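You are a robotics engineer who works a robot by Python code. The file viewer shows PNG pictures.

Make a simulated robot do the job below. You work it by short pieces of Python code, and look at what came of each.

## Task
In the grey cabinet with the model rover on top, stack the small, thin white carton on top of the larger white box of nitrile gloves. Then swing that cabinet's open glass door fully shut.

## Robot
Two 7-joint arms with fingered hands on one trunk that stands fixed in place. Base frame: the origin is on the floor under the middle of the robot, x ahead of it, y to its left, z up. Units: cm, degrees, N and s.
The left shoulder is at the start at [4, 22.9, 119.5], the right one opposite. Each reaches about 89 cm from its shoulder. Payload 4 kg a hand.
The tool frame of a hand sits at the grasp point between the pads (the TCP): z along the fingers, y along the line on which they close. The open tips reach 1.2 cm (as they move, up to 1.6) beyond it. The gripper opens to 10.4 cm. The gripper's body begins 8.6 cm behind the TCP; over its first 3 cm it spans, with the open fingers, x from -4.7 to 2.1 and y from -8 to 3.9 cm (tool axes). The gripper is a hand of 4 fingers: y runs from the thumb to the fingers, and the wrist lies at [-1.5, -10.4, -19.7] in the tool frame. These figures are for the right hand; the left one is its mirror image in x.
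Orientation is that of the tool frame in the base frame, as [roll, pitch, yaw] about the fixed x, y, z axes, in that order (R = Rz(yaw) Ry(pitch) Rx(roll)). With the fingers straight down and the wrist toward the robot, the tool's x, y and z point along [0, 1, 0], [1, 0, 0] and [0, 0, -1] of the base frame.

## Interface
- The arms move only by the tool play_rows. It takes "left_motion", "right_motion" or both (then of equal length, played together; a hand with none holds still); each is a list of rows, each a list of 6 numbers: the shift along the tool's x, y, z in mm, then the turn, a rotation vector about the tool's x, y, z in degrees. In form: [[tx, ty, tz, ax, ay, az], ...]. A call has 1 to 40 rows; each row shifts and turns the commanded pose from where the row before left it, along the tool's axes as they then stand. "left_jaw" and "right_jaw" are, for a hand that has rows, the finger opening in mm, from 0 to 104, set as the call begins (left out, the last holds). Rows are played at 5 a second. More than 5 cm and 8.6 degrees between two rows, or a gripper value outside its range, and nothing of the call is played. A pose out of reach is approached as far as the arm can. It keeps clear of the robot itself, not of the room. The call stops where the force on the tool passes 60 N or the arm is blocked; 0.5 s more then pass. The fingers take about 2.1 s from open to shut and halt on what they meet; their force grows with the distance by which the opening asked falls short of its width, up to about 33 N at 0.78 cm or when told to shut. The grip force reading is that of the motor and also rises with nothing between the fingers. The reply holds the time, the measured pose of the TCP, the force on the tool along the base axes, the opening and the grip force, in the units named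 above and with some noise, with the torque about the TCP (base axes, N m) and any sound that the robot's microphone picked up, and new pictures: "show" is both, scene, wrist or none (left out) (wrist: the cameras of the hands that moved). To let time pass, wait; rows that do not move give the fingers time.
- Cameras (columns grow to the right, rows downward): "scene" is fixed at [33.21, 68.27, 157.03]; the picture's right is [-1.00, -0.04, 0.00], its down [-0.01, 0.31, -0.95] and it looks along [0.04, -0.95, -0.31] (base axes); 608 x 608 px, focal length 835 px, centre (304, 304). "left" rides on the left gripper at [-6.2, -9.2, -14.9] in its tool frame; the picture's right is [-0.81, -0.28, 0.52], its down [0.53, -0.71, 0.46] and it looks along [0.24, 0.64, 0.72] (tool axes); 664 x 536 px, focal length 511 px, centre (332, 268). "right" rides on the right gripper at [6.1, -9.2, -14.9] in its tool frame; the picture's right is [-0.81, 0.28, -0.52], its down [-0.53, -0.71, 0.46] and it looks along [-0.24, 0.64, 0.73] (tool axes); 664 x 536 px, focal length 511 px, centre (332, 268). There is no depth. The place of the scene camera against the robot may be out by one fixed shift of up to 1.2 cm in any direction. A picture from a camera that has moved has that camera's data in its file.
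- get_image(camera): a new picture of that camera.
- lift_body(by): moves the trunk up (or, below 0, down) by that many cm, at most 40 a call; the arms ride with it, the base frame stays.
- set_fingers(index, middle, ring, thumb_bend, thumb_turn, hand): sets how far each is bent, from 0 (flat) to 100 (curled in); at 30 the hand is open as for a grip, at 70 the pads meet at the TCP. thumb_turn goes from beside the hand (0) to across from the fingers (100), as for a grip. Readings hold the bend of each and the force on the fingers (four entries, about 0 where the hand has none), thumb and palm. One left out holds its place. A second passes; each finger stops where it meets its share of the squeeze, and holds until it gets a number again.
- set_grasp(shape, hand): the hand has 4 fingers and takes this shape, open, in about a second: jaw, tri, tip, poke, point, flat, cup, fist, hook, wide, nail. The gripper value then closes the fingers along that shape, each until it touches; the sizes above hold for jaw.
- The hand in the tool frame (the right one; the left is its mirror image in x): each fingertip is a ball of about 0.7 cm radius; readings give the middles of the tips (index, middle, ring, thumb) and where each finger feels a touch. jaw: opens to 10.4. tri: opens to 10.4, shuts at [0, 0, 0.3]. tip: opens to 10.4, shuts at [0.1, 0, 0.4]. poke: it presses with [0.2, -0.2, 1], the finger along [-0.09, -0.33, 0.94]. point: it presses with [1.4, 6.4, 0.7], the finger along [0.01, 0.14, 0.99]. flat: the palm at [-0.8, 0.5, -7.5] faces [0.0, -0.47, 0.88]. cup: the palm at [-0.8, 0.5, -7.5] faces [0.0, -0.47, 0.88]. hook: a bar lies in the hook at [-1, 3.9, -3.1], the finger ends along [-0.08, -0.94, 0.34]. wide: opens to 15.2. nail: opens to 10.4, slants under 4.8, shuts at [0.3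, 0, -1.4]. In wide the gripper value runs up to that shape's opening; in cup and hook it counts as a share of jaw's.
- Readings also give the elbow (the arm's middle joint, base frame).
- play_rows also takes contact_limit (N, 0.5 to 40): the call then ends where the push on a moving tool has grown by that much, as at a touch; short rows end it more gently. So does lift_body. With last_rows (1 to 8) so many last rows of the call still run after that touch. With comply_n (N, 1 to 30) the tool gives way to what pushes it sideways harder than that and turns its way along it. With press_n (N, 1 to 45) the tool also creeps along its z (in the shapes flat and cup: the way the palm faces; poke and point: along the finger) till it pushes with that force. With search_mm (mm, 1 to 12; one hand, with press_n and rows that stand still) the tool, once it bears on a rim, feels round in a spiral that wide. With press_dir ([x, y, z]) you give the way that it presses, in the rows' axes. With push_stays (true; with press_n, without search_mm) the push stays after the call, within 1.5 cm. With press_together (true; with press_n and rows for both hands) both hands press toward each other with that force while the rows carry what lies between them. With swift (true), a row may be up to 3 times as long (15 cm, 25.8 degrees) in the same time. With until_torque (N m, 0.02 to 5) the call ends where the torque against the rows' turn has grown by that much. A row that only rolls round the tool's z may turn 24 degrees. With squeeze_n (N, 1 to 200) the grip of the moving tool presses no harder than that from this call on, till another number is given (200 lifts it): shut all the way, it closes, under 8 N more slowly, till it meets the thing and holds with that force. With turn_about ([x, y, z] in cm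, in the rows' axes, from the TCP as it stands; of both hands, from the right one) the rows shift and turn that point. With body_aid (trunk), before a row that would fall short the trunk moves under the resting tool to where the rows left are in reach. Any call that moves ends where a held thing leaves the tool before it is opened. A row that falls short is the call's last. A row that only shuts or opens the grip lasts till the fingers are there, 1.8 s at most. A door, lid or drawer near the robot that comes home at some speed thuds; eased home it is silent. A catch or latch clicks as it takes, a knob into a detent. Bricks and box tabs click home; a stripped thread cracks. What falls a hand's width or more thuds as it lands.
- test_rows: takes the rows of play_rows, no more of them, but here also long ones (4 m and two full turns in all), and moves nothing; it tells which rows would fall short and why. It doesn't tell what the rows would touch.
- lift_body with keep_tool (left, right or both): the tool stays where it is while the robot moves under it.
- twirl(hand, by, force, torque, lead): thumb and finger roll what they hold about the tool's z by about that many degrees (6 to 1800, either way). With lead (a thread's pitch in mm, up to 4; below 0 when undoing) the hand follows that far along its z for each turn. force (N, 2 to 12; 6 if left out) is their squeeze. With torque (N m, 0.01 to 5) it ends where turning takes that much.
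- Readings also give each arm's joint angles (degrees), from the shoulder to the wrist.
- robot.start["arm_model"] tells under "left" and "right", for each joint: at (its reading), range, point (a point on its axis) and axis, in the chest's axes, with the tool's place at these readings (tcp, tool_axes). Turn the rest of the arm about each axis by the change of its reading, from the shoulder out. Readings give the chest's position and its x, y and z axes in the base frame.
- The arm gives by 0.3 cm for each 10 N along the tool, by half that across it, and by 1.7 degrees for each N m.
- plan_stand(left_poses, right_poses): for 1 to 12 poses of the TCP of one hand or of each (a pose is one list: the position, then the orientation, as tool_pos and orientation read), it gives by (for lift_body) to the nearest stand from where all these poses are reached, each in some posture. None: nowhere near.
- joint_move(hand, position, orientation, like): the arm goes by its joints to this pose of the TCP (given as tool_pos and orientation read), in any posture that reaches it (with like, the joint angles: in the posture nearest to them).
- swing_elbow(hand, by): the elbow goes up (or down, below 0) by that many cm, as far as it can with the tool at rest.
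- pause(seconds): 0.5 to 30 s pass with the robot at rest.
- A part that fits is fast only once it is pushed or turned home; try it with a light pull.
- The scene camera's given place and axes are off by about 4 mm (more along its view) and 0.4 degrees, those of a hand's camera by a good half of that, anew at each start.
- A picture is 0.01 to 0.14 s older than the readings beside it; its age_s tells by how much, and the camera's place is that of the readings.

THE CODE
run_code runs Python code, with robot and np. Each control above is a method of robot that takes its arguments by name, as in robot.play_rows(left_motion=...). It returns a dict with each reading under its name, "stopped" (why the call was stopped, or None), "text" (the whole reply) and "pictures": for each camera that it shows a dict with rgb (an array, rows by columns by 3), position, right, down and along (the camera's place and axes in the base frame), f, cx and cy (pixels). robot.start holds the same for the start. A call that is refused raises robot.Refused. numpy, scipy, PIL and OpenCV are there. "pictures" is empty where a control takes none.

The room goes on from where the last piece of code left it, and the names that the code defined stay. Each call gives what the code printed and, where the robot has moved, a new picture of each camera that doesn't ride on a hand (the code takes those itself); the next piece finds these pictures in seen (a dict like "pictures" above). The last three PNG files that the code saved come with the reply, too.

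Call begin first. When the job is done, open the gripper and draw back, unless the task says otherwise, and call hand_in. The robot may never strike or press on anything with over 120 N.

Request:
begin()

```text
The code runs in /workdir/runs/start0.
time_s: 0.0
left_tool_pos: [31.4, -0.5, 145.44]
left_orientation: [180.0, 0.0, 90.1]
left_force: [0.6, -0.3, 0.1]
left_wrist_torque: [0.01, 0.0, -0.01]
left_opening: 10.37
left_gripper_force: 0.0
left_shape: jaw
left_bend: [30.0, 30.0, 30.0, 30.0, 97.0]
left_finger forces: [0.0, 0.0, 0.1, 0.0, 0.0, 0.1]
left_fingertips: [[-0.66, 5.72, 0.26], [1.09, 5.89, 0.33], [2.82, 5.96, -0.01], [-0.01, -5.89, 0.26]]
left_joint angles: [147.6, 13.1, -69.2, 84.2, 108.7, -115.9, 79.1]
left_elbow: [21.36, 27.89, 149.07]
right_tool_pos: [29.4, -34.5, 147.88]
right_orientation: [179.9, 0.0, 90.0]
right_force: [0.4, 0.2, -0.1]
right_wrist_torque: [0.02, -0.03, -0.05]
right_opening: 10.37
right_gripper_force: 0.1
right_shape: jaw
right_bend: [30.0, 30.0, 30.0, 30.0, 97.0]
right_finger forces: [0.1, 0.0, 0.1, 0.0, 0.0, 0.1]
right_fingertips: [[0.65, 5.81, 0.22], [-1.08, 5.9, 0.41], [-2.76, 5.91, 0.04], [-0.04, -5.88, 0.16]]
right_joint angles: [19.7, 135.5, 34.7, 88.1, -47.1, 98.5, -157.3]
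right_elbow: [-2.23, -45.78, 144.56]
trunk travel left (down, up): [-40.0, 10.7]
chest position: [1.55, -0.04, 119.44]
chest axes: [[0.9999, 0.0002, -0.0132], [-0.0002, 1.0, 0.0], [0.0132, 0.0, 0.9999]]
at 0 s; pictures: scene
```

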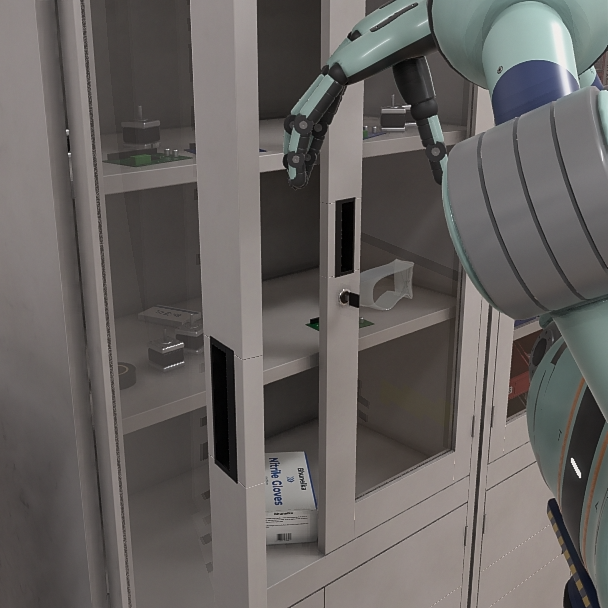

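```python
from PIL import Image
import json
def save(p,name,scale=1):
    im=Image.fromarray(p['rgb'])
    if scale!=1: im=im.resize((int(im.width*scale),int(im.height*scale)),Image.LANCZOS)
    im.save(name)
print(robot.start.keys())
print(robot.start['arm_model'])
P={}
for c in ['scene','left','right']:
    r=robot.get_image(camera=c)
    p=r['pictures'][c]
    P[c]=p
    print(c,{k:v for k,v in p.items() if k!='rgb'})
    save(p,c+'.png',2 if c=='scene' else 1.5)
```

```text
dict_keys(['stopped', 'text', 'time_s', 'left_tool_pos', 'left_orientation', 'left_force', 'left_wrist_torque', 'left_opening', 'left_gripper_force', 'left_shape', 'left_bend', 'left_finger forces', 'left_fingertips', 'left_joint angles', 'left_elbow', 'right_tool_pos', 'right_orientation', 'right_force', 'right_wrist_torque', 'right_opening', 'right_gripper_force', 'right_shape', 'right_bend', 'right_finger forces', 'right_fingertips', 'right_joint angles', 'right_elbow', 'trunk travel left (down, up)', 'chest position', 'chest axes', 'pictures', 'arm_model'])
{'left': {'at': [147.63, 13.13, -69.24, 84.24, 108.72, -115.94, 79.14], 'range': [[-66.0, 170.0], [-23.0, 147.0], [-147.0, 147.0], [2.0, 144.0], [-164.0, 164.0], [-115.0, 115.0], [-172.0, 172.0]], 'point': [[2.43, 15.8, 0.07], [2.43, 22.89, 0.07], [7.7, 25.24, 8.64], [19.44, 27.95, 29.76], [19.64, 20.0, 36.68], [16.67, 1.05, 46.29], [20.1, 1.05, 41.99]], 'axis': [[0.0, -1.0, 0.0], [-0.8516, 0.0, 0.5242], [-0.5105, -0.2271, -0.8294], [0.8385, -0.3452, -0.4216], [0.1384, 0.8833, -0.448], [-0.7683, -0.1897, -0.6114], [-0.6225, -0.0007, 0.7826]], 'slides': [False, False, False, False, False, False, False], 'tcp': [27.63, -0.44, 26.85], 'tool_axes': [[-0.0015, 1.0, -0.0002], [0.9997, 0.0015, 0.0262], [0.0262, -0.0002, -0.9997]]}, 'right': {'at':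 [19.65, 135.53, 34.71, 88.11, -47.07, 98.45, -157.29], 'range': [[-66.0, 170.0], [-23.0, 147.0], [-147.0, 147.0], [2.0, 144.0], [-164.0, 164.0], [-115.0, 115.0], [-172.0, 172.0]], 'point': [[2.43, -15.79, 0.07], [2.43, -22.89, 0.07], [-0.14, -30.13, 6.98], [-4.23, -45.78, 25.13], [1.24, -44.09, 33.98], [14.6, -35.87, 48.61], [18.02, -35.87, 44.31]], 'axis': [[0.0, -1.0, 0.0], [-0.9372, 0.0, -0.3487], [-0.2489, -0.7005, 0.6689], [-0.7345, 0.5867, 0.3411], [0.6228, 0.383, 0.6822], [-0.3028, 0.922, -0.2412], [0.622, -0.0006, -0.783]], 'slides': [False, False, False, False, False, False, False], 'tcp': [25.55, -34.39, 29.16], 'tool_axes': [[-0.0006, 1.0, -0.0012], [0.9997, 0.0006, 0.0255], [0.0255, -0.0012, -0.9997]]}}
scene {'position': array([ 33.21,  68.27, 157.03]), 'right': array([-0.999, -0.045,  0.   ]), 'down': array([-0.014 ,  0.3116, -0.9501]), 'along': array([ 0.0427, -0.9492, -0.3119]), 'f': 835.2, 'cx': 304.0, 'cy': 304.0, 'age_s': 0.064}
left {'position': array([ 22.32,  -6.64, 160.37]), 'right': array([-0.2735, -0.8108, -0.5174]), 'down': array([-0.7145,  0.5314, -0.4551]), 'along': array([ 0.644 ,  0.2452, -0.7247]), 'f': 510.6, 'cx': 332.0, 'cy': 268.0, 'age_s': 0.032}
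right {'position': array([ 20.22, -28.24, 162.69]), 'right': array([ 0.2756, -0.8105,  0.517 ]), 'down': array([-0.7135, -0.5328, -0.4549]), 'along': array([ 0.6442, -0.2435, -0.7251]), 'f': 510.6, 'cx': 332.0, 'cy': 268.0, 'age_s': 0.017}
at 0 s; pictures: scene.png, left.png, right.png
```

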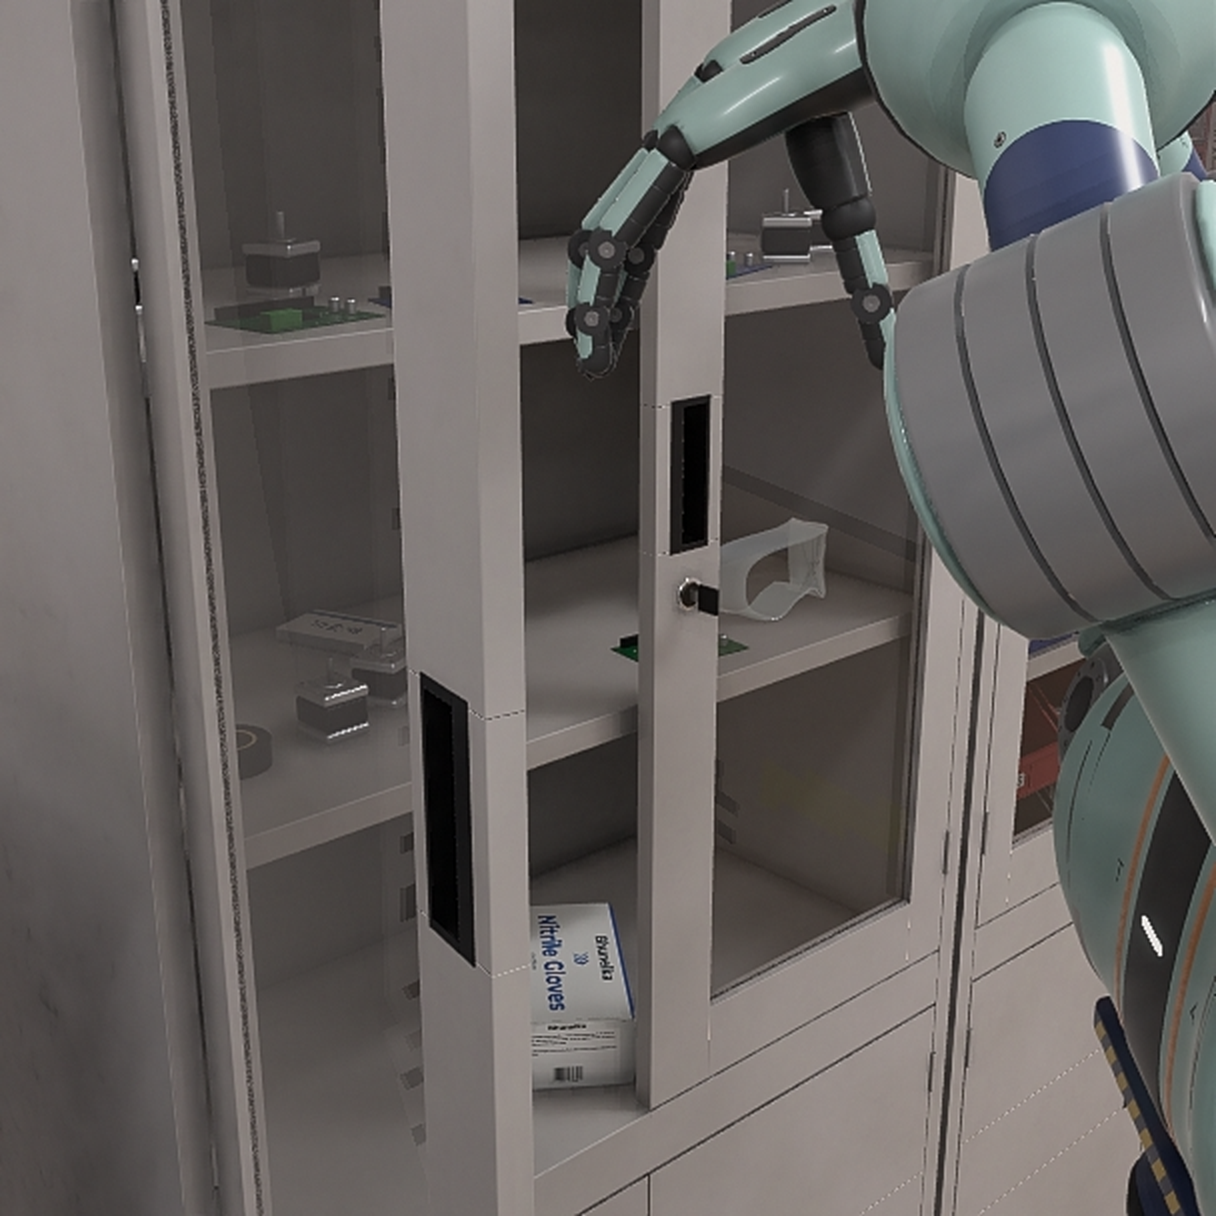

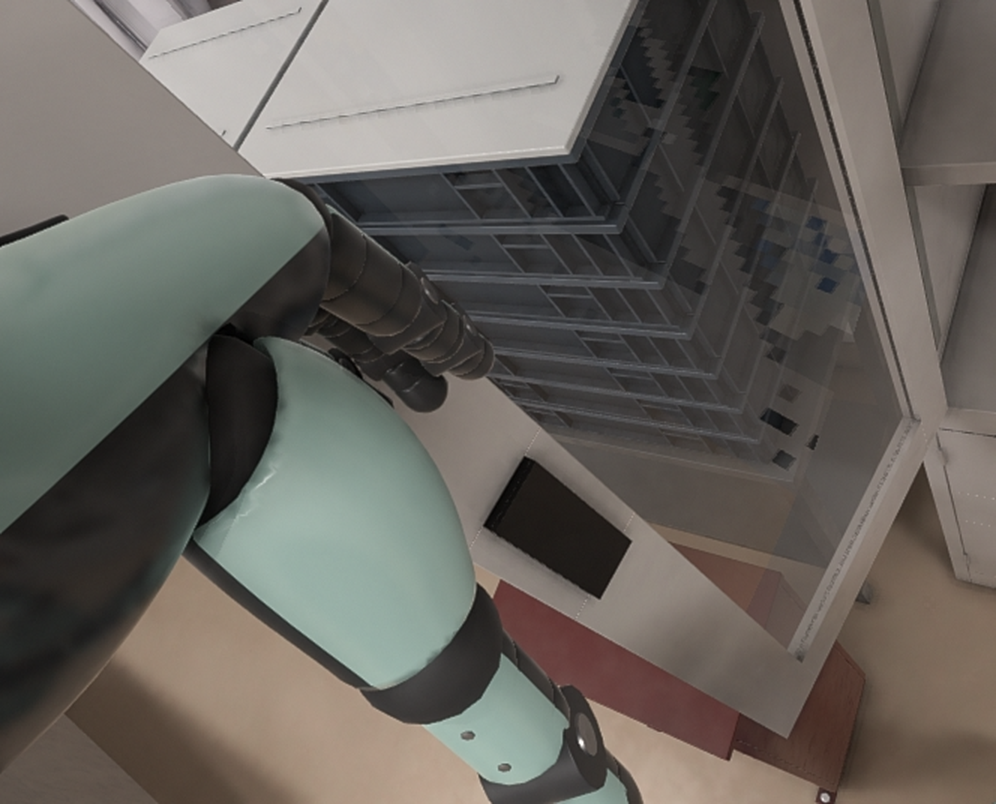

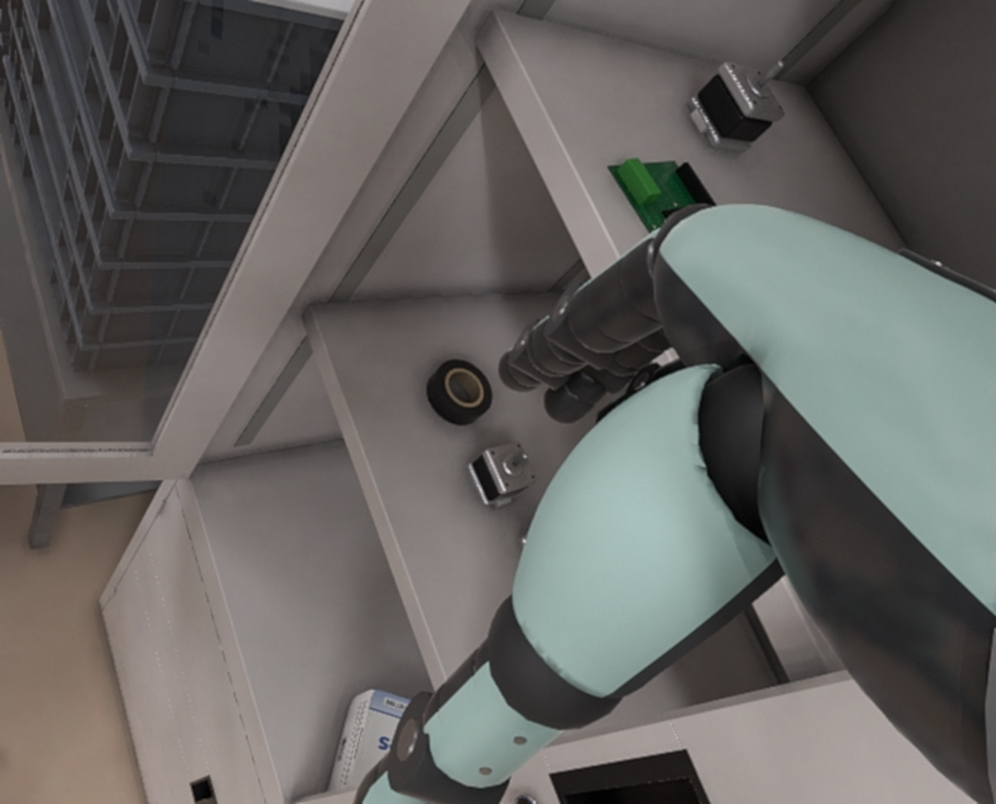

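```python
from scipy.spatial.transform import Rotation as Rot
np.set_printoptions(precision=2,suppress=True,linewidth=150)
def ray(p,u,v,s=1):
    u=u/s;v=v/s
    d=np.array(p['along'])+np.array(p['right'])*(u-p['cx'])/p['f']+np.array(p['down'])*(v-p['cy'])/p['f']
    return np.array(p['position'],float),d/np.linalg.norm(d)
def tri(*rays):
    A=np.zeros((3,3));b=np.zeros(3)
    for o,d in rays:
        M=np.eye(3)-np.outer(d,d);A+=M;b+=M@o
    x=np.linalg.solve(A,b)
    return x,[round(float(np.linalg.norm(np.cross(x-o,d))),2) for o,d in rays]
def onz(r,z):
    o,d=r;return o+d*(z-o[2])/d[2]
def onplane(r,p0,n):
    o,d=r;return o+d*np.dot(np.array(p0)-o,n)/np.dot(d,n)
def proj(p,X):
    v=np.array(X)-p['position']
    z=v@p['along']
    return np.array([p['cx']+p['f']*(v@p['right'])/z,p['cy']+p['f']*(v@p['down'])/z])
S,L,R_=P['scene'],P['left'],P['right']
print('motor top',tri(ray(S,280,212,2),ray(R_,775,72,1.5)))
print('motor mid',tri(ray(S,333,660,2),ray(R_,521,458,1.5)))
print('tape',tri(ray(S,243,738,2),ray(R_,463,386,1.5)))
print('door bottom hinge',tri(ray(L,915,420,1.5),ray(R_,155,450,1.5)))
print('handle top',tri(ray(S,672,402,2),ray(R_,550,773,1.5)))
print('handle top2',tri(ray(S,710,396,2),ray(R_,686,750,1.5)))
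print('shelf corner',tri(ray(L,945,410,1.5),ray(R_,190,478,1.5)))
```

```text
motor top (array([ 59.33, -39.75, 148.83]), [1.08, 1.08])
motor mid (array([ 59.09, -48.14, 114.44]), [0.09, 0.09])
tape (array([ 64.82, -41.79, 110.96]), [0.48, 0.48])
door bottom hinge (array([ 59.88, -21.06,  80.56]), [0.03, 0.03])
handle top (array([ 32.23, -46.45, 133.76]), [1.82, 1.82])
handle top2 (array([ 32.32, -51.41, 134.62]), [1.29, 1.29])
shelf corner (array([ 62.77, -25.52,  72.79]), [0.04, 0.04])
at 0 s; pictures: none, as the robot has not moved
```

```python
for z in [108,109,110]:
    a=onz(ray(S,245,838,2),z);b=onz(ray(S,910,612,2),z);print(z,a,b,np.degrees(np.arctan2(*(b-a)[[1,0]])),np.linalg.norm(b-a))
    print('  R',onz(ray(R_,310,305,1.5),z),onz(ray(R_,445,680,1.5),z))
for z in [141,142,143]:
    a=onz(ray(S,208,353,2),z);b=onz(ray(S,935,260,2),z);print(z,a,b,np.degrees(np.arctan2(*(b-a)[[1,0]])),np.linalg.norm(b-a))
    print('  R',onz(ray(R_,497,12,1.5),z),onz(ray(R_,620,250,1.5),z))
for z in [72,74,76]:
    a=onz(ray(S,535,1178,2),z);b=onz(ray(S,938,952,2),z);print(z,a,b,np.degrees(np.arctan2(*(b-a)[[1,0]])),np.linalg.norm(b-a))
    print('  R',onz(ray(R_,190,478,1.5),z),onz(ray(R_,285,800,1.5),z))
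    print('  L door',onz(ray(L,790,738,1.5),z),onz(ray(L,925,445,1.5),z))
def crop(p,box,name,scale=4):
    im=Image.fromarray(p['rgb']).crop(box)
    im=im.resize((im.width*scale,im.height*scale),Image.BICUBIC);im.save(name)
crop(S,(110,270,250,400),'c1.png',7)
crop(S,(240,420,360,580),'c2.png',6)
```

```text
108 [ 61.77 -31.02 108.  ] [ 11.68 -81.01 108.  ] -135.05027759740435 70.77048635791157
  R [ 66.13 -26.66 108.  ] [ 41.85 -50.73 108.  ]
109 [ 61.19 -28.99 109.  ] [ 12.12 -77.97 109.  ] -135.05027759740432 69.32707443953687
  R [ 65.29 -26.69 109.  ] [ 41.45 -50.32 109.  ]
110 [ 60.6  -26.97 110.  ] [ 12.56 -74.93 110.  ] -135.05027759740432 67.88366252116218
  R [ 64.45 -26.72 110.  ] [ 41.05 -49.91 110.  ]
141 [ 60.5  -26.45 141.  ] [ 12.12 -75.62 141.  ] -134.54145993148472 68.9757276079919
  R [ 64.43 -26.97 141.  ] [ 52.79 -38.72 141.  ]
142 [ 58.8  -20.54 142.  ] [ 13.43 -66.64 142.  ] -134.54145993148475 64.67281259813586
  R [ 62.39 -27.03 142.  ] [ 51.29 -38.23 142.  ]
143 [ 57.09 -14.63 143.  ] [ 14.75 -57.66 143.  ] -134.54145993148475 60.369897588279876
  R [ 60.35 -27.09 143.  ] [ 49.79 -37.75 143.  ]
72 [ 44.12 -44.14  72.  ] [  6.82 -81.48  72.  ] -134.9603643184334 52.78347356912065
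  R [ 63.11 -25.5   72.  ] [ 36.37 -52.44  72.  ]
  L door [40.15  6.69 72.  ] [ 60.72 -21.7   72.  ]
74 [ 43.86 -41.49  74.  ] [  7.44 -77.96  74.  ] -134.96036431843336 51.54194767075255
  R [ 62.16 -25.56  74.  ] [ 36.01 -51.91  74.  ]
  L door [39.74  6.39 74.  ] [ 59.85 -21.36  74.  ]
76 [ 43.6  -38.85  76.  ] [  8.06 -74.44  76.  ] -134.9603643184334 50.30042177238442
  R [ 61.22 -25.62  76.  ] [ 35.65 -51.38  76.  ]
  L door [39.34  6.09 76.  ] [ 58.99 -21.02  76.  ]
at 0 s; pictures: c1.png, c2.png
```

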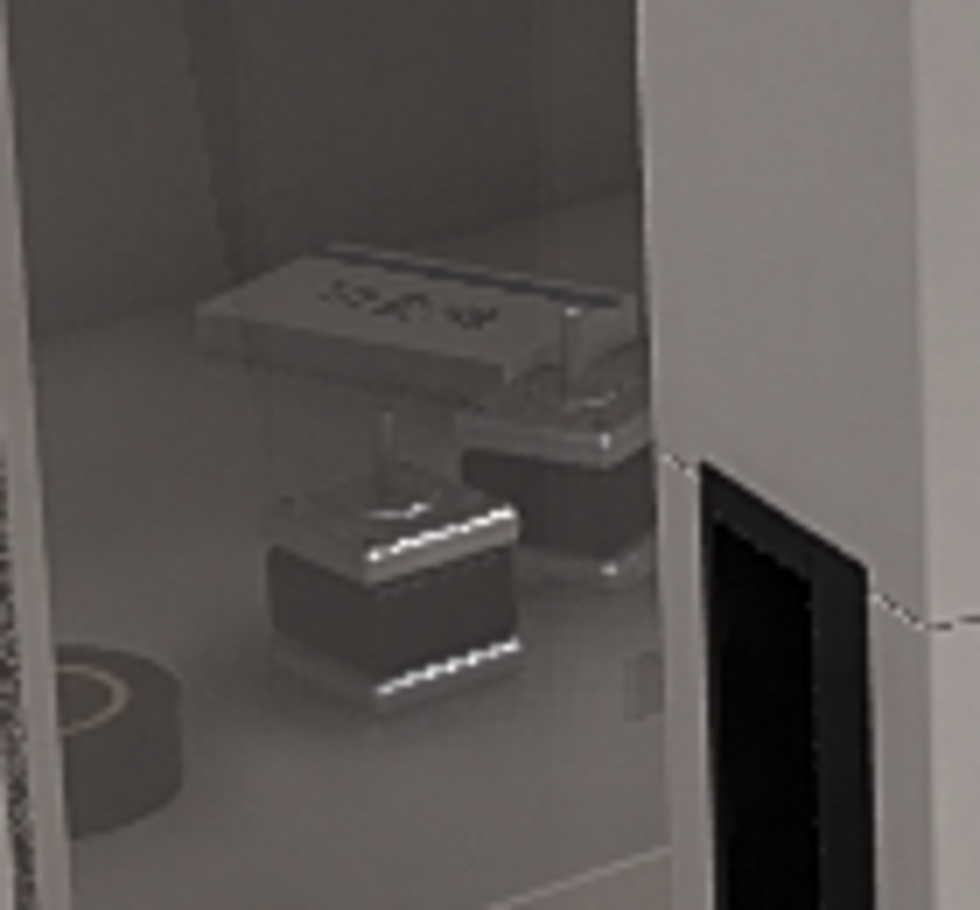

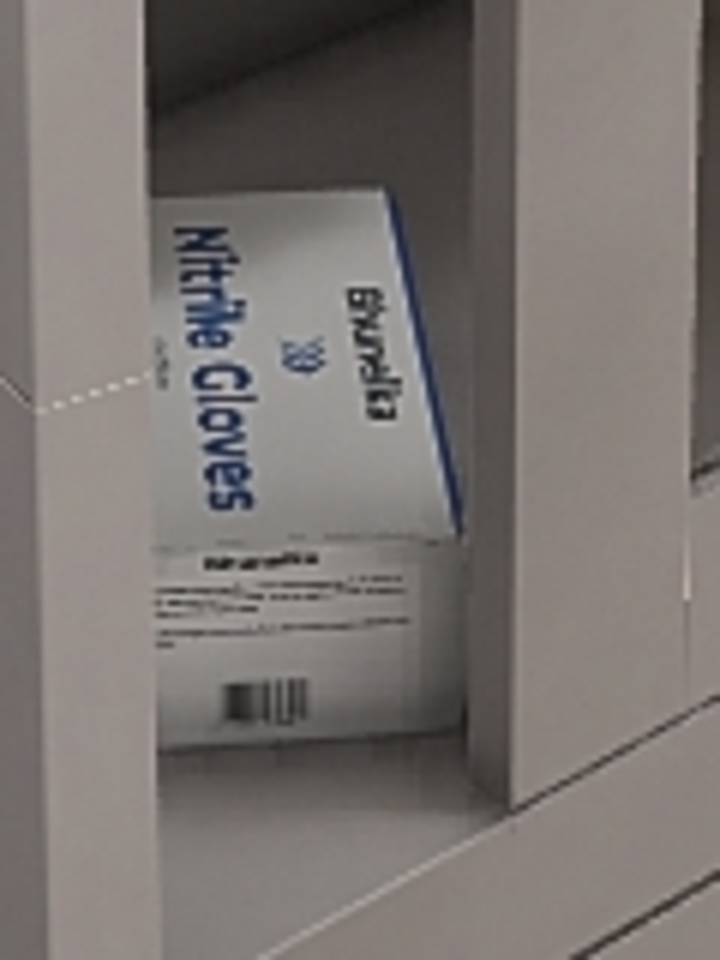

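```python
AM=robot.start['arm_model']
C=Rot.from_euler('z',-45,degrees=True).as_matrix()  # cab -> base
def c2b(p): return C@np.array(p,float)
def b2c(p): return C.T@np.array(p,float)
state=dict(robot.start)
def upd(r):
    global state
    for k,v in r.items():
        if k not in('pictures','text'): state[k]=v
    return r
def chest():
    return np.array(state['chest position'],float),np.array(state['chest axes'],float).T
def fk(hand,q,ch=None):
    m=AM[hand];cp,cR=ch or chest()
    Rm=np.eye(3);t=np.zeros(3);pts=[];axs=[]
    for i in range(7):
        p=np.array(m['point'][i]);a=np.array(m['axis'][i]);a=a/np.linalg.norm(a)
        pts.append(cp+cR@(Rm@p+t));axs.append(cR@Rm@a)
        Ri=Rot.from_rotvec(a*np.radians(q[i]-m['at'][i])).as_matrix()
        t=Rm@(p-Ri@p)+t;Rm=Rm@Ri
    tcp=cp+cR@(Rm@np.array(m['tcp'])+t)
    Rt=cR@Rm@np.array(m['tool_axes']).T
    return tcp,Rt,np.array(pts),np.array(axs)
def pose(hand):
    return np.array(state[hand+'_tool_pos'],float),Rot.from_euler('xyz',state[hand+'_orientation'],degrees=True).as_matrix()
for h in ['left','right']:
    t,Rt,pts,ax=fk(h,state[h+'_joint angles']);print(t,Rt,pose(h),pts,sep='\n')
for z in [109.5,110.5]:
  for uv in [(198,318),(335,245),(635,300),(508,378)]:
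    X=onz(ray(S,110+uv[0]/7,270+uv[1]/7),z);print(z,X,b2c(X))
for z in [79,81]:
  for uv in [(390,188),(465,540),(155,548),(155,197)]:
    X=onz(ray(S,240+uv[0]/6,420+uv[1]/6),z);print(z,X,b2c(X))
print(b2c([59.09,-48.14,114]),b2c([64.82,-41.79,110.96]),b2c([62.77,-25.52,72.79]),b2c([40,6.5,72]))
```

```text
[ 29.54  -0.51 145.93]
[[-0.    1.    0.01]
 [ 1.    0.   -0.  ]
 [-0.    0.01 -1.  ]]
(array([ 31.4 ,  -0.5 , 145.44]), array([[-0.,  1.,  0.],
       [ 1.,  0.,  0.],
       [ 0.,  0., -1.]]))
[[  3.98  15.76 119.48]
 [  3.98  22.85 119.48]
 [  9.36  25.2  127.98]
 [ 21.39  27.9  148.93]
 [ 21.68  19.95 155.85]
 [ 18.84   1.01 165.51]
 [ 22.21   1.   161.17]]
[ 27.46 -34.46 148.27]
[[-0.    1.    0.01]
 [ 1.    0.   -0.  ]
 [-0.    0.01 -1.  ]]
(array([ 29.4 , -34.5 , 147.88]), array([[ 0.,  1.,  0.],
       [ 1., -0., -0.],
       [-0.,  0., -1.]]))
[[  3.98 -15.83 119.48]
 [  3.99 -22.93 119.48]
 [  1.5  -30.17 126.42]
 [ -2.36 -45.83 144.61]
 [  3.22 -44.15 153.39]
 [ 16.76 -35.94 167.86]
 [ 20.12 -35.94 163.51]]
109.5 [ 68.43 -68.66 109.5 ] [ 96.93  -0.17 109.5 ]
109.5 [ 66.23 -74.6  109.5 ] [ 99.58  -5.92 109.5 ]
109.5 [ 57.73 -70.54 109.5 ] [ 90.7   -9.06 109.5 ]
109.5 [ 59.86 -64.55 109.5 ] [ 87.97  -3.32 109.5 ]
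110.5 [ 67.68 -65.78 110.5 ] [ 94.37   1.35 110.5 ]
110.5 [ 65.54 -71.59 110.5 ] [ 96.97  -4.28 110.5 ]
110.5 [ 57.21 -67.62 110.5 ] [ 88.27  -7.36 110.5 ]
110.5 [ 59.3  -61.76 110.5 ] [ 85.6   -1.74 110.5 ]
79 [ 39.56 -77.26  79.  ] [ 82.6  -26.66  79.  ]
79 [ 36.51 -56.45  79.  ] [ 65.73 -14.1   79.  ]
79 [ 45.3  -55.63  79.  ] [71.37 -7.31 79.  ]
79 [ 47.13 -76.31  79.  ] [ 87.29 -20.63  79.  ]
81 [ 39.4  -73.53  81.  ] [ 79.85 -24.13  81.  ]
81 [ 36.43 -53.25  81.  ] [ 63.41 -11.9   81.  ]
81 [ 44.99 -52.46  81.  ] [68.91 -5.28 81.  ]
81 [ 46.78 -72.6   81.  ] [ 84.41 -18.26  81.  ]
[ 75.82   7.74 114.  ] [ 75.38  16.28 110.96] [62.43 26.34 72.79] [23.69 32.88 72.  ]
at 0 s; pictures: none, as the robot has not moved
```

```python
r=upd(robot.pause(seconds=0.5));print(r['text'])
for h in ['left','right']:
    t,Rt,pts,ax=fk(h,state[h+'_joint angles']);print(t,pose(h)[0],pts[3],state[h+'_elbow'])
r=upd(robot.set_grasp(shape='fist',hand='right'));print(r['text'])
p=robot.get_image(camera='right')['pictures']['right'];save(p,'right.png',1.5)
```

```text
time_s: 0.5
left_tool_pos: [31.49, -0.37, 145.5]
left_orientation: [-179.9, 0.0, 90.1]
left_force: [0.2, 0.3, 0.3]
left_mean force: [-0.1, 0.11, 0.37]
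left_wrist_torque: [-0.01, -0.01, 0.01]
left_opening: 10.37
left_gripper_force: 0.0
left_shape: jaw
left_bend: [30.0, 30.0, 30.0, 30.0, 97.0]
left_finger forces: [0.1, 0.1, 0.0, 0.0, 0.0, 0.0]
left_fingertips: [[-0.66, 5.72, 0.26], [1.09, 5.89, 0.33], [2.82, 5.96, -0.01], [-0.01, -5.89, 0.26]]
left_joint angles: [147.6, 13.1, -69.2, 84.4, 108.8, -115.9, 79.2]
left_elbow: [21.38, 28.25, 148.73]
right_tool_pos: [29.34, -34.43, 147.74]
right_orientation: [180.0, 0.0, 90.0]
right_force: [-0.1, -0.3, -0.4]
right_mean force: [0.24, 0.21, 0.38]
right_wrist_torque: [-0.05, -0.01, 0.0]
right_opening: 10.37
right_gripper_force: 0.0
right_shape: jaw
right_bend: [30.0, 30.0, 30.0, 30.0, 97.0]
right_finger forces: [0.1, 0.0, 0.0, 0.0, 0.0, 0.1]
right_fingertips: [[0.65, 5.81, 0.22], [-1.08, 5.9, 0.41], [-2.76, 5.91, 0.04], [-0.04, -5.88, 0.16]]
right_joint angles: [19.7, 135.5, 34.7, 88.2, -47.1, 98.5, -157.3]
right_elbow: [-2.23, -45.78, 144.56]
trunk travel left (down, up): [-40.0, 10.7]
chest position: [1.55, -0.05, 119.44]
chest axes: [[0.9999, 0.0002, -0.0132], [-0.0002, 1.0, 0.0], [0.0132, 0.0, 0.9999]]
[ 29.47  -0.53 145.84] [ 31.49  -0.37 145.5 ] [ 21.39  27.89 148.93] [21.38, 28.25, 148.73]
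[ 27.45 -34.45 148.22] [ 29.34 -34.43 147.74] [ -2.36 -45.84 144.61] [-2.23, -45.78, 144.56]
time_s: 2.1
left_tool_pos: [31.47, -0.38, 145.5]
left_orientation: [180.0, 0.0, 90.1]
left_force: [-0.2, -0.7, 0.3]
left_wrist_torque: [-0.01, -0.01, -0.01]
left_opening: 10.37
left_gripper_force: 0.1
left_shape: jaw
left_bend: [30.0, 30.0, 30.0, 30.0, 97.0]
left_finger forces: [0.0, 0.1, 0.1, 0.0, 0.1, 0.0]
left_fingertips: [[-0.66, 5.72, 0.26], [1.09, 5.89, 0.33], [2.82, 5.96, -0.01], [-0.01, -5.89, 0.26]]
left_joint angles: [147.6, 13.1, -69.2, 84.3, 108.7, -115.9, 79.2]
left_elbow: [21.38, 28.25, 148.73]
right_tool_pos: [29.33, -34.43, 147.75]
right_orientation: [180.0, 0.0, 90.0]
right_force: [-0.1, -0.2, 0.3]
right_wrist_torque: [0.02, 0.01, 0.0]
right_opening: 0.0
right_gripper_force: 0.1
right_shape: fist
right_bend: [99.0, 96.0, 96.0, 87.0, 65.0]
right_finger forces: [0.1, 0.0, 0.0, 0.1, 0.0, 0.0]
right_fingertips: [[0.59, -0.57, -5.71], [-0.88, -0.8, -5.27], [-2.55, -1.11, -5.73], [2.09, 1.96, -1.85]]
right_joint angles: [19.7, 135.5, 34.7, 88.2, -47.1, 98.5, -157.3]
right_elbow: [-2.23, -45.78, 144.56]
trunk travel left (down, up): [-40.0, 10.7]
chest position: [1.54, -0.04, 119.44]
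chest axes: [[0.9999, 0.0002, -0.0131], [-0.0002, 1.0, 0.0], [0.0131, 0.0, 0.9999]]
at 2 s; pictures: scene, right.png
```

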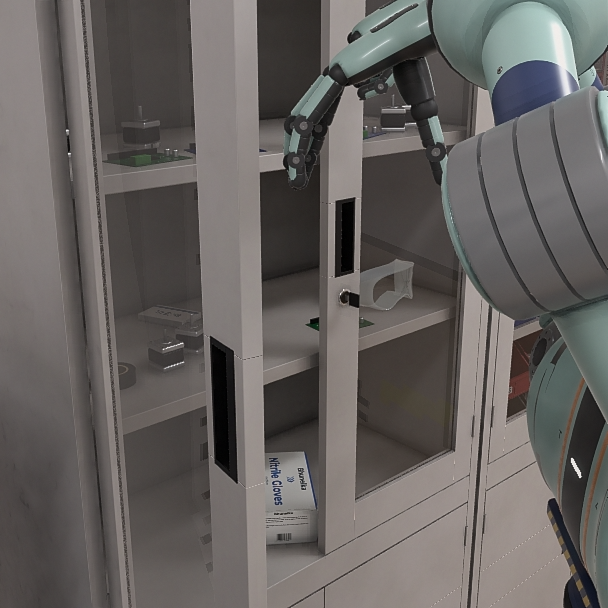

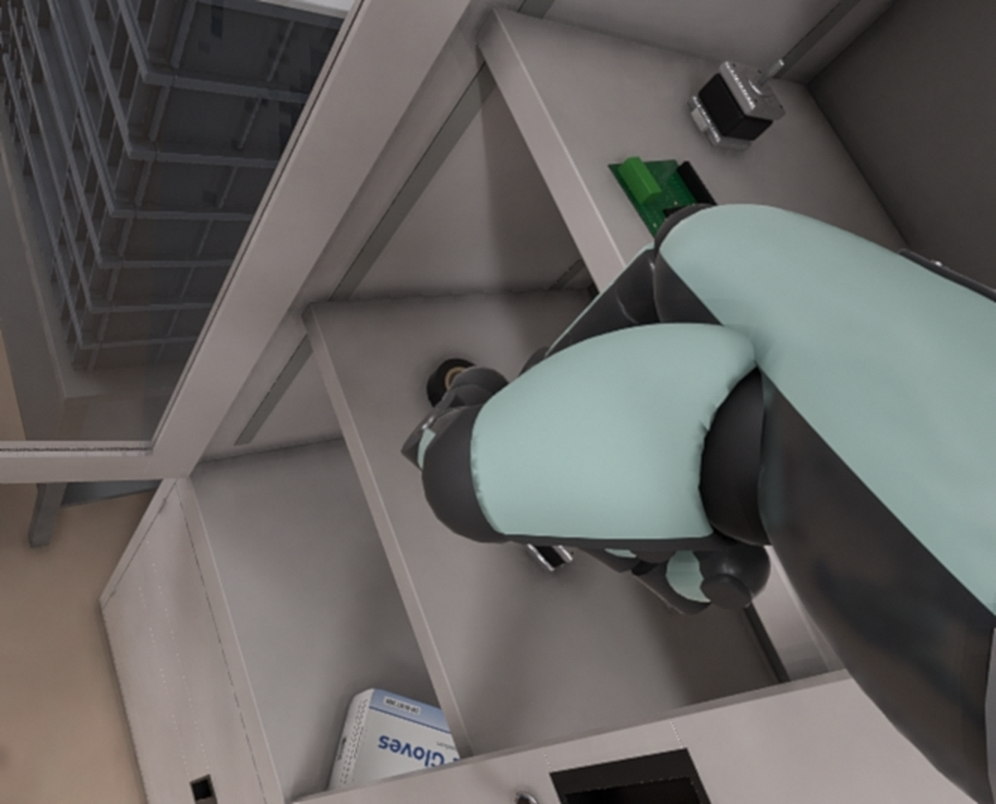

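```python
from scipy.optimize import least_squares
def Rc(tilt=0,yaw=0,roll=0,spin=0):
    # cab frame orientation -> base. tilt: fingers from down toward heading; yaw: heading (left +) from X'; roll about heading; spin about tool z
    R0=np.array([[0,1,0],[1,0,0],[0,0,-1]],float).T
    return C@Rot.from_euler('z',yaw,degrees=True).as_matrix()@Rot.from_euler('x',roll,degrees=True).as_matrix()@Rot.from_euler('y',-tilt,degrees=True).as_matrix()@R0@Rot.from_euler('z',spin,degrees=True).as_matrix()
def eul(R): return [float(x) for x in Rot.from_matrix(R).as_euler('xyz',degrees=True)]
cmd={h:pose(h) for h in['left','right']}
def mkrows(p0,R0,p1,R1,step=3.0,ang=6.0,n=None):
    rv=Rot.from_matrix(R0.T@R1).as_rotvec()
    if n is None: n=max(1,int(np.ceil(max(np.linalg.norm(p1-p0)/step,np.degrees(np.linalg.norm(rv))/ang))))
    rows=[]
    for i in range(n):
        Ri=R0@Rot.from_rotvec(rv*i/n).as_matrix()
        rows.append([float(x) for x in list(Ri.T@(p1-p0)/n*10)+list(np.degrees(rv)/n)])
    return rows
def pathrows(hand,wps,step=3.0,ang=6.0,start=None):
    p,R=start or pose(hand);rows=[]
    for p1,R1 in wps:
        p1=np.array(p1,float)
        rows+=mkrows(p,R,p1,R1,step,ang);p,R=p1,R1
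    return rows
def brief(r,hand):
    p,R=pose(hand)
    print('t',r.get('time_s'),'stopped',r.get('stopped'),'| cab',b2c(p),'base',p,'ori',state[hand+'_orientation'],'F',state[hand+'_force'],'open',state[hand+'_opening'],'gf',state[hand+'_gripper_force'])
    print('   q',state[hand+'_joint angles'],'elbow cab',b2c(state[hand+'_elbow']),'chest',state['chest position'],'ff',state[hand+'_finger forces'])
    ex=[l for l in r['text'].split('\n') if not l.startswith(('left_','right_','time_s','chest','trunk travel'))]
    if ex: print('   ',ex)
LOG=[]
def log():
    for h in['left','right']: LOG.append((h,list(state[h+'_joint angles']),chest(),pose(h)))
def go(hand,wps,step=3.0,ang=6.0,jaw=None,**kw):
    rows=pathrows(hand,wps,step,ang)
    for i in range(0,len(rows),40):
        a={hand+'_motion':rows[i:i+40]}
        if jaw is not None:a[hand+'_jaw']=jaw
        r=upd(robot.play_rows(**a,**kw))
        if r['stopped']:break
    brief(r,hand);log();return r
def test(hand,wps,start=None):
    rows=pathrows(hand,wps,100,90,start)
    print(robot.test_rows(**{hand+'_motion':rows})['text'])
def snap(c,name=None,s=1.5):
    p=robot.get_image(camera=c)['pictures'][c];save(p,(name or c)+'.png',s)
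    if name:P[name]=p
    return p
def ik(hand,p,R,q0,ch=None,w=0.003,elbow=None):
    rg=np.array(AM[hand]['range'])
    q0=np.clip(q0,rg[:,0]+.5,rg[:,1]-.5)
    def f(q):
        t,Rt,pts,ax=fk(hand,q,ch)
        e=list(t-p)+list(30*Rot.from_matrix(Rt.T@R).as_rotvec())+list(w*(q-q0))
        if elbow is not None:e+=list(0.02*(pts[3]-elbow))
        return e
    s=least_squares(f,q0,bounds=(rg[:,0],rg[:,1]))
    return s.x,np.linalg.norm(s.fun[:6])
q=np.array(state['right_joint angles'])
p0,R0=pose('right');print(b2c(p0))
p1=c2b([50,-2,128]);R1=Rc(15,-15)
test('right',[(p1,R1)])
for s in np.linspace(0,1,6):
    Rs=R0@Rot.from_rotvec(s*Rot.from_matrix(R0.T@R1).as_rotvec()).as_matrix()
    q,e=ik('right',p0+s*(p1-p0),Rs,q);pts=fk('right',q)[2]
    print(q,round(e,2),b2c(pts[3]),b2c(pts[5]))
```

```text
[ 45.09  -3.61 147.75]
every row is in reach
right fingertips at the last pose, as now bent (base frame): [[33.4, -34.7, 133.4], [32.0, -35.4, 132.9], [30.4, -35.8, 133.3], [36.3, -37.0, 130.4]]
[  17.12  135.95   34.48   87.53  -47.45   96.84 -157.71] 0.0 [ 31.37 -33.17 145.03] [ 38.75 -12.06 167.47]
[  22.15  135.04   29.34   99.8   -54.72   91.75 -143.98] 0.0 [ 30.44 -34.91 144.04] [ 37.08 -10.41 163.  ]
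[  25.32  136.15   24.38  110.45  -61.52   88.02 -129.28] 0.0 [ 29.25 -35.64 143.92] [ 35.76  -8.24 158.43]
[  25.91  139.23   20.14  119.5   -67.55   85.28 -113.45] 0.0 [ 27.91 -35.2  144.82] [ 34.91  -5.62 153.77]
[ 23.34 143.95  17.09 126.72 -72.5   83.45 -96.38] 0.0 [ 26.78 -33.29 146.7 ] [ 34.62  -2.68 149.07]
[ 16.62 147.    17.27 131.76 -77.06  85.59 -77.61] 0.0 [ 27.77 -30.1  148.47] [ 34.93   0.49 144.35]
at 2 s; pictures: scene
```

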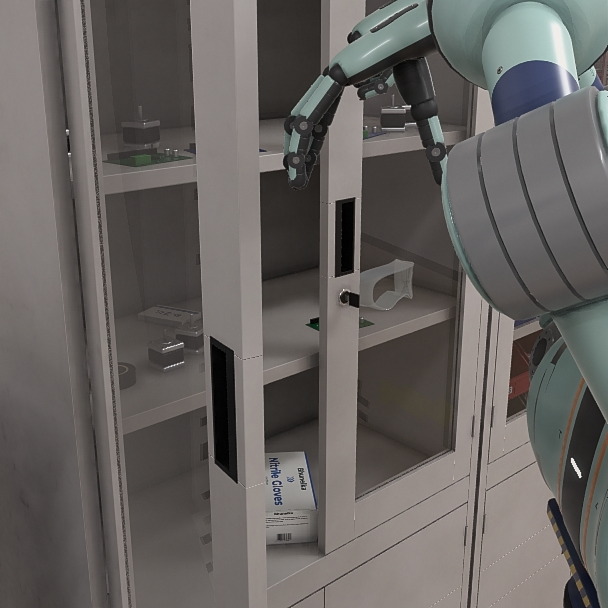

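```python
r=go('right',[(c2b([48,-3,132]),Rc(15,-20))])
r=upd(robot.set_fingers(thumb_bend=100,thumb_turn=100,hand='right'))
print(state['right_bend'])
snap('right','r1')
```

```text
t 5.8 stopped None | cab [ 47.96  -2.98 132.2 ] base [ 31.8  -36.02 132.2 ] ori [165.1, 0.1, 25.2] F [-1.1, -0.2, 0.1] open 9.6 gf 0.0
   q [17.9, 141.1, 28.1, 127.9, -73.2, 102.6, -77.9] elbow cab [ 29.48 -32.11 146.95] chest [1.52, -0.05, 119.44] ff [0.0, 0.0, 0.0, 0.0, 0.0, 0.0]
    ["right joints allow a turn about the tool's z of: [30.0, -90.0]"]
[100.0, 100.0, 100.0, 90.0, 86.0]
at 7 s; pictures: scene, r1.png
```

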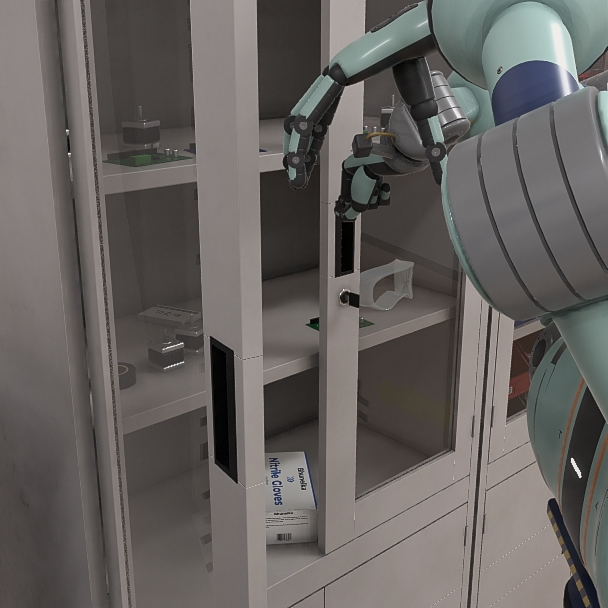

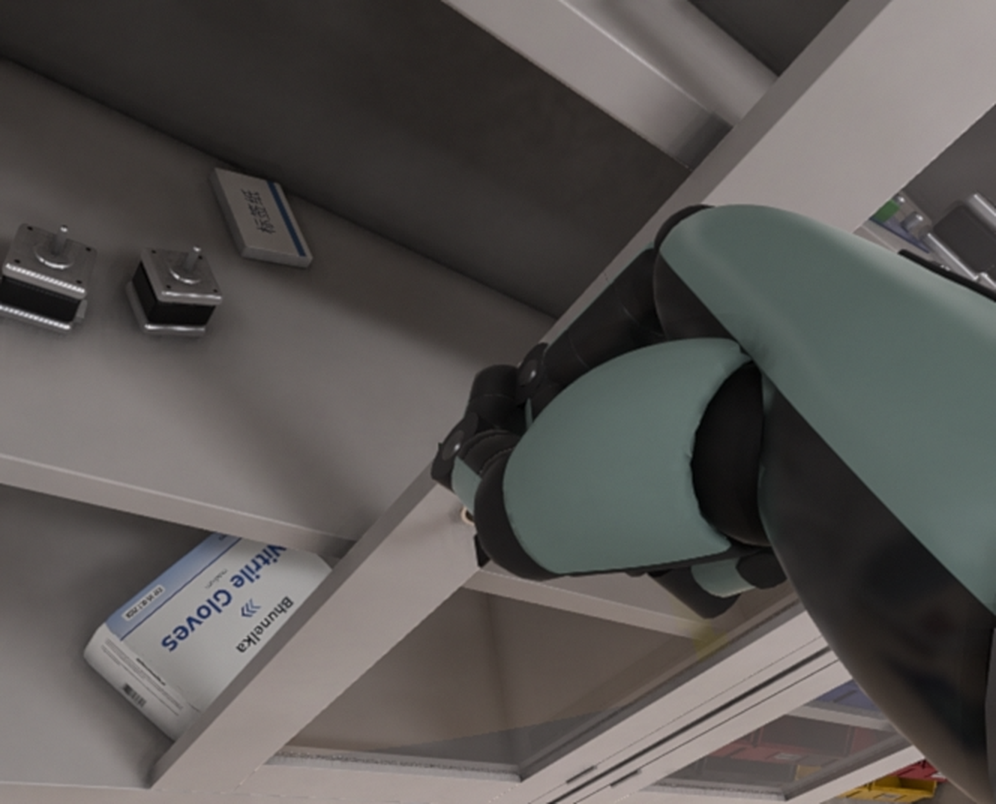

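```python
crop(P['r1'],(0,90,230,240),'c1.png',5)
r=go('right',[(c2b([52,5,126]),Rc(15,-28))])
snap('right','r2')
```

```text
t 8.0 stopped None | cab [ 51.96   4.92 125.91] base [ 40.22 -33.26 125.91] ori [164.6, 0.0, 17.1] F [-0.5, 0.3, 0.9] open 3.19 gf 0.0
   q [-7.8, 144.8, 36.6, 123.1, -78.7, 104.0, -58.2] elbow cab [ 36.57 -21.75 148.12] chest [1.52, -0.03, 119.47] ff [0.0, 0.0, 0.0, 0.0, 0.1, 0.0]
    ["right joints allow a turn about the tool's z of: [20.0, -100.0]"]
at 8 s; pictures: scene, c1.png, r2.png
```

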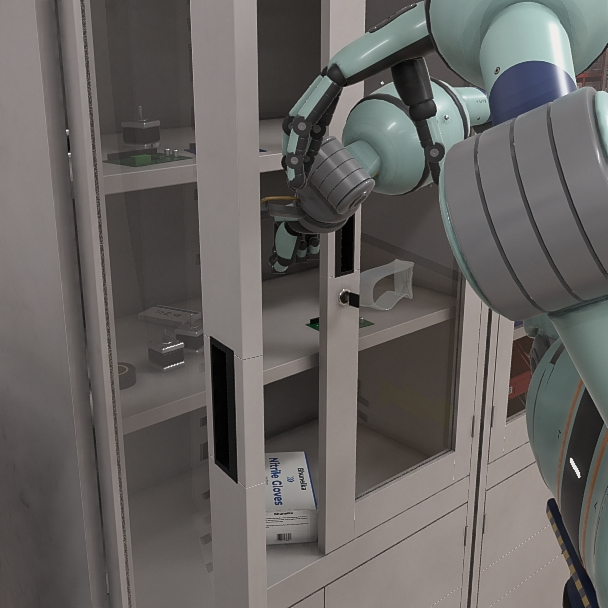

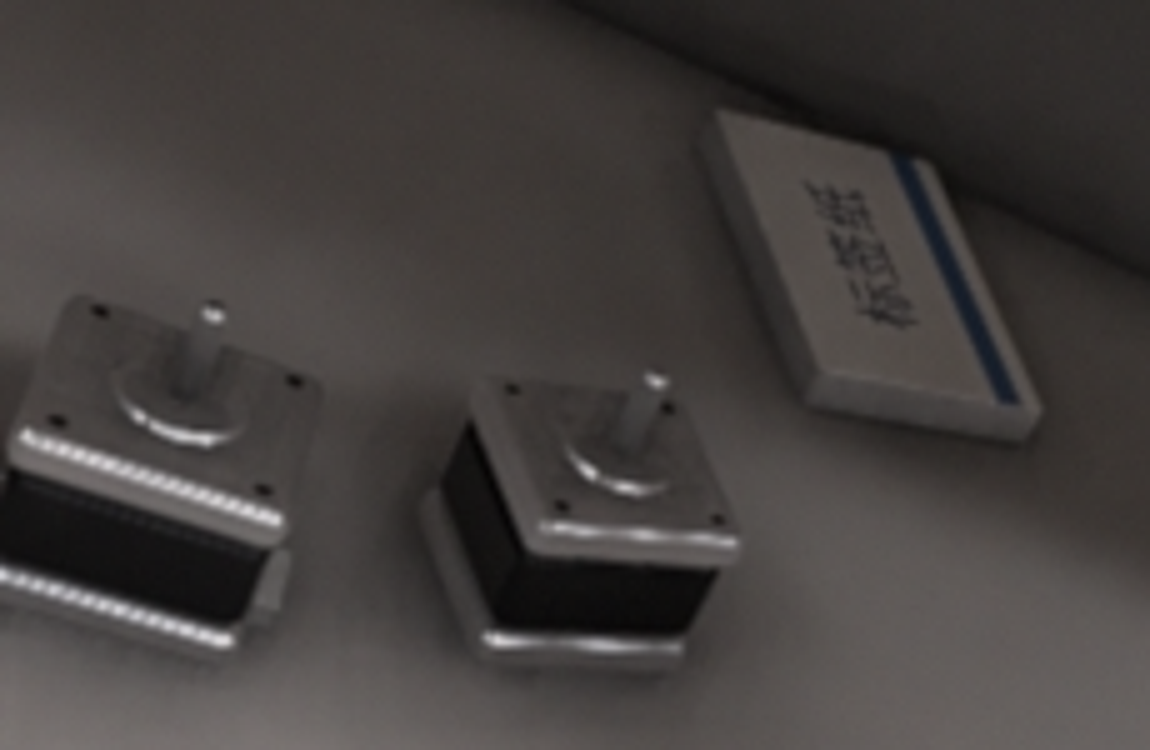

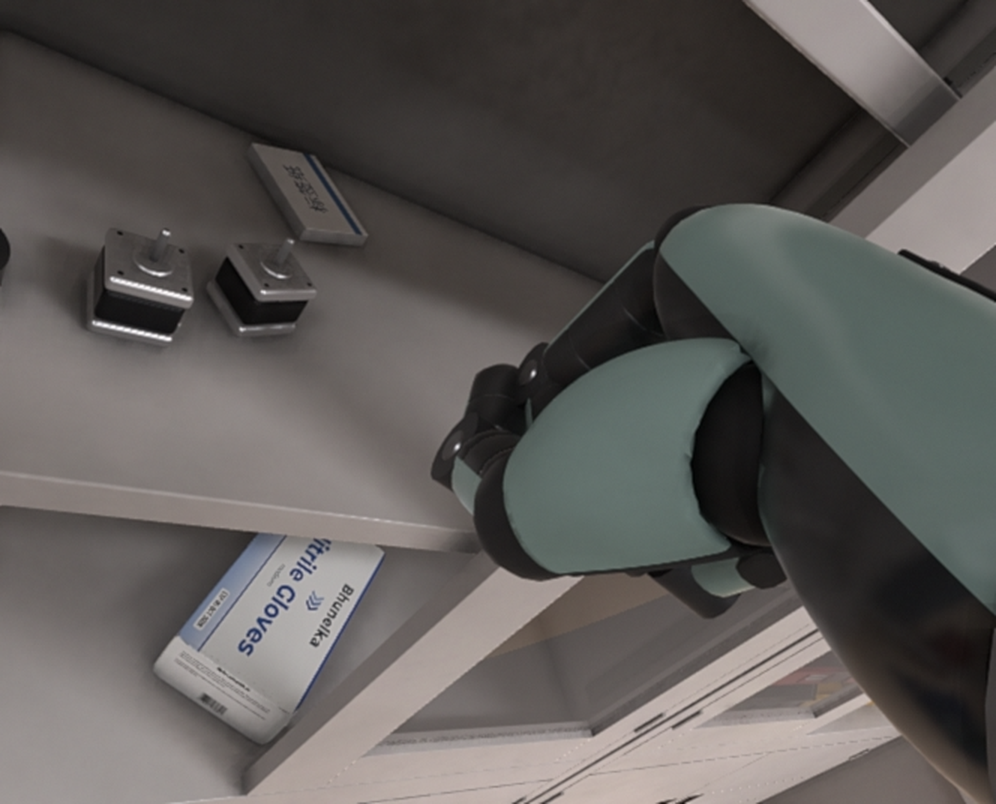

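```python
r1,r2=P['r1'],P['r2']
crop(r2,(50,80,260,240),'c1.png',5)
def T(name,*rs):
    x,e=tri(*rs);print(name,b2c(x),e);return x
r1c=lambda u,v:ray(r1,u/5,90+v/5)
Sc=lambda u,v:ray(S,110+u/7,270+v/7)
T('cart A',r1c(718,108),ray(r2,253,143,1.5),Sc(198,318))
T('cart B',r1c(930,160),ray(r2,315,154,1.5),Sc(335,245))
T('cart C',r1c(1042,410),ray(r2,368,237,1.5),Sc(635,300))
T('cart D',r1c(815,372),ray(r2,305,230,1.5),Sc(508,378))
T('m1',r1c(213,312),ray(r2,166,232,1.5),Sc(385,415))
T('m2',r1c(657,380),ray(r2,290,241,1.5),Sc(573,312))
T('m1 hand',r1c(213,312),ray(r2,166,232,1.5),ray(R_,521,458,1.5))
T('m2 hand',r1c(657,380),ray(r2,290,241,1.5))
T('door corner',ray(r1,155,787,1.5),ray(r2,249,792,1.5),ray(S,650,1108,2))
T('glove corner',ray(r1,103,625,1.5),ray(r2,178,634,1.5),ray(R_,372,690,1.5))
T('glove corner2',ray(r2,292,712,1.5),ray(S,240+465/6,420+540/6))
T('glove corner3',ray(r2,383,550,1.5),ray(S,240+390/6,420+188/6))
for z in [108,108.5,109]:
    print(z,'back',b2c(onz(ray(r1,10,62,1.5),z)),b2c(onz(ray(r1,550,315,1.5),z)),b2c(onz(ray(r2,10,35,1.5),z)),b2c(onz(ray(r2,600,283,1.5),z)))
    print(z,'front',b2c(onz(ray(r1,2,455,1.5),z)),b2c(onz(ray(r1,350,541,1.5),z)),b2c(onz(ray(r2,2,474,1.5),z)),b2c(onz(ray(r2,470,530,1.5),z)))
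Xp=lambda r,X:b2c(onplane(r,c2b([X,0,0]),c2b([1,0,0])))
for X in [63,64,65]:
    print(X,'top shelf under',Xp(ray(r1,445,2,1.5),X),Xp(ray(r1,690,168,1.5),X),Xp(ray(r2,745,2,1.5),X),Xp(ray(r2,908,145,1.5),X),'mid under',Xp(ray(r1,2,484,1.5),X),Xp(ray(r2,2,505,1.5),X))
for h,q,ch,(p,R) in LOG:
    t,Rt,_,_=fk(h,q,ch);print(h,p-t,R.T@(p-t),np.degrees(Rot.from_matrix(R@Rt.T).as_rotvec()))
```

```text
cart A [ 96.58   0.35 109.9 ] [0.23, 0.35, 0.33]
cart B [ 98.3   -4.78 110.19] [0.23, 0.43, 0.32]
cart C [ 89.95  -8.12 109.97] [0.23, 0.42, 0.35]
cart D [ 87.81  -2.75 109.87] [0.23, 0.41, 0.44]
m1 [ 75.82   8.23 114.72] [0.2, 0.35, 0.28]
m2 [ 78.59   1.52 114.76] [0.22, 0.45, 0.35]
m1 hand [ 76.77   8.15 113.94] [0.18, 0.23, 0.34]
m2 hand [ 81.02   1.01 113.2 ] [0.0, 0.0]
door corner [ 62.87 -12.34  72.43] [0.15, 0.48, 0.63]
glove corner [73.69 -4.44 78.18] [0.07, 0.34, 0.35]
glove corner2 [ 66.84 -14.13  78.33] [0.75, 0.75]
glove corner3 [ 83.23 -26.05  78.83] [0.87, 0.87]
108 back [101.51  15.59 108.  ] [101.87 -37.52 108.  ] [101.12  16.21 108.  ] [101.43 -40.05 108.  ]
108 front [ 65.74   7.04 108.  ] [ 65.57 -12.12 108.  ] [ 65.63  12.89 108.  ] [ 65.87 -11.13 108.  ]
108.5 back [100.63  15.48 108.5 ] [100.99 -36.9  108.5 ] [100.16  16.21 108.5 ] [100.46 -39.1  108.5 ]
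108.5 front [ 65.36   7.04 108.5 ] [ 65.19 -11.85 108.5 ] [ 65.26  12.95 108.5 ] [ 65.5  -10.67 108.5 ]
109 back [ 99.75  15.36 109.  ] [100.1  -36.28 109.  ] [ 99.2   16.22 109.  ] [ 99.49 -38.16 109.  ]
109 front [ 64.98   7.05 109.  ] [ 64.81 -11.58 109.  ] [ 64.89  13.01 109.  ] [ 65.12 -10.21 109.  ]
63 top shelf under [ 63.     0.48 138.31] [ 63.   -10.53 138.33] [ 63.     0.51 137.6 ] [ 63.    -9.45 137.62] mid under [ 63.     6.64 109.47] [ 63.    12.93 109.64]
64 top shelf under [ 64.     0.21 138.08] [ 64.   -11.24 138.1 ] [ 64.    -0.3  137.59] [ 64.   -10.77 137.6 ] mid under [ 64.     6.62 108.08] [ 64.    12.75 108.19]
65 top shelf under [ 65.    -0.06 137.84] [ 65.   -11.95 137.86] [ 65.    -1.12 137.57] [ 65.   -12.1  137.58] mid under [ 65.     6.59 106.69] [ 65.    12.58 106.74]
left [ 1.98  0.1  -0.38] [0.1  1.98 0.38] [-0.06  0.8  -0.02]
right [ 1.76  0.06 -0.4 ] [1.62 0.57 0.56] [-0.04  0.69  0.06]
left [ 1.99  0.04 -0.38] [0.04 1.99 0.38] [-0.08  0.75 -0.  ]
right [ 1.71  0.1  -0.69] [1.66 0.21 0.77] [0.04 0.89 0.07]
at 8 s; pictures: c1.png
```

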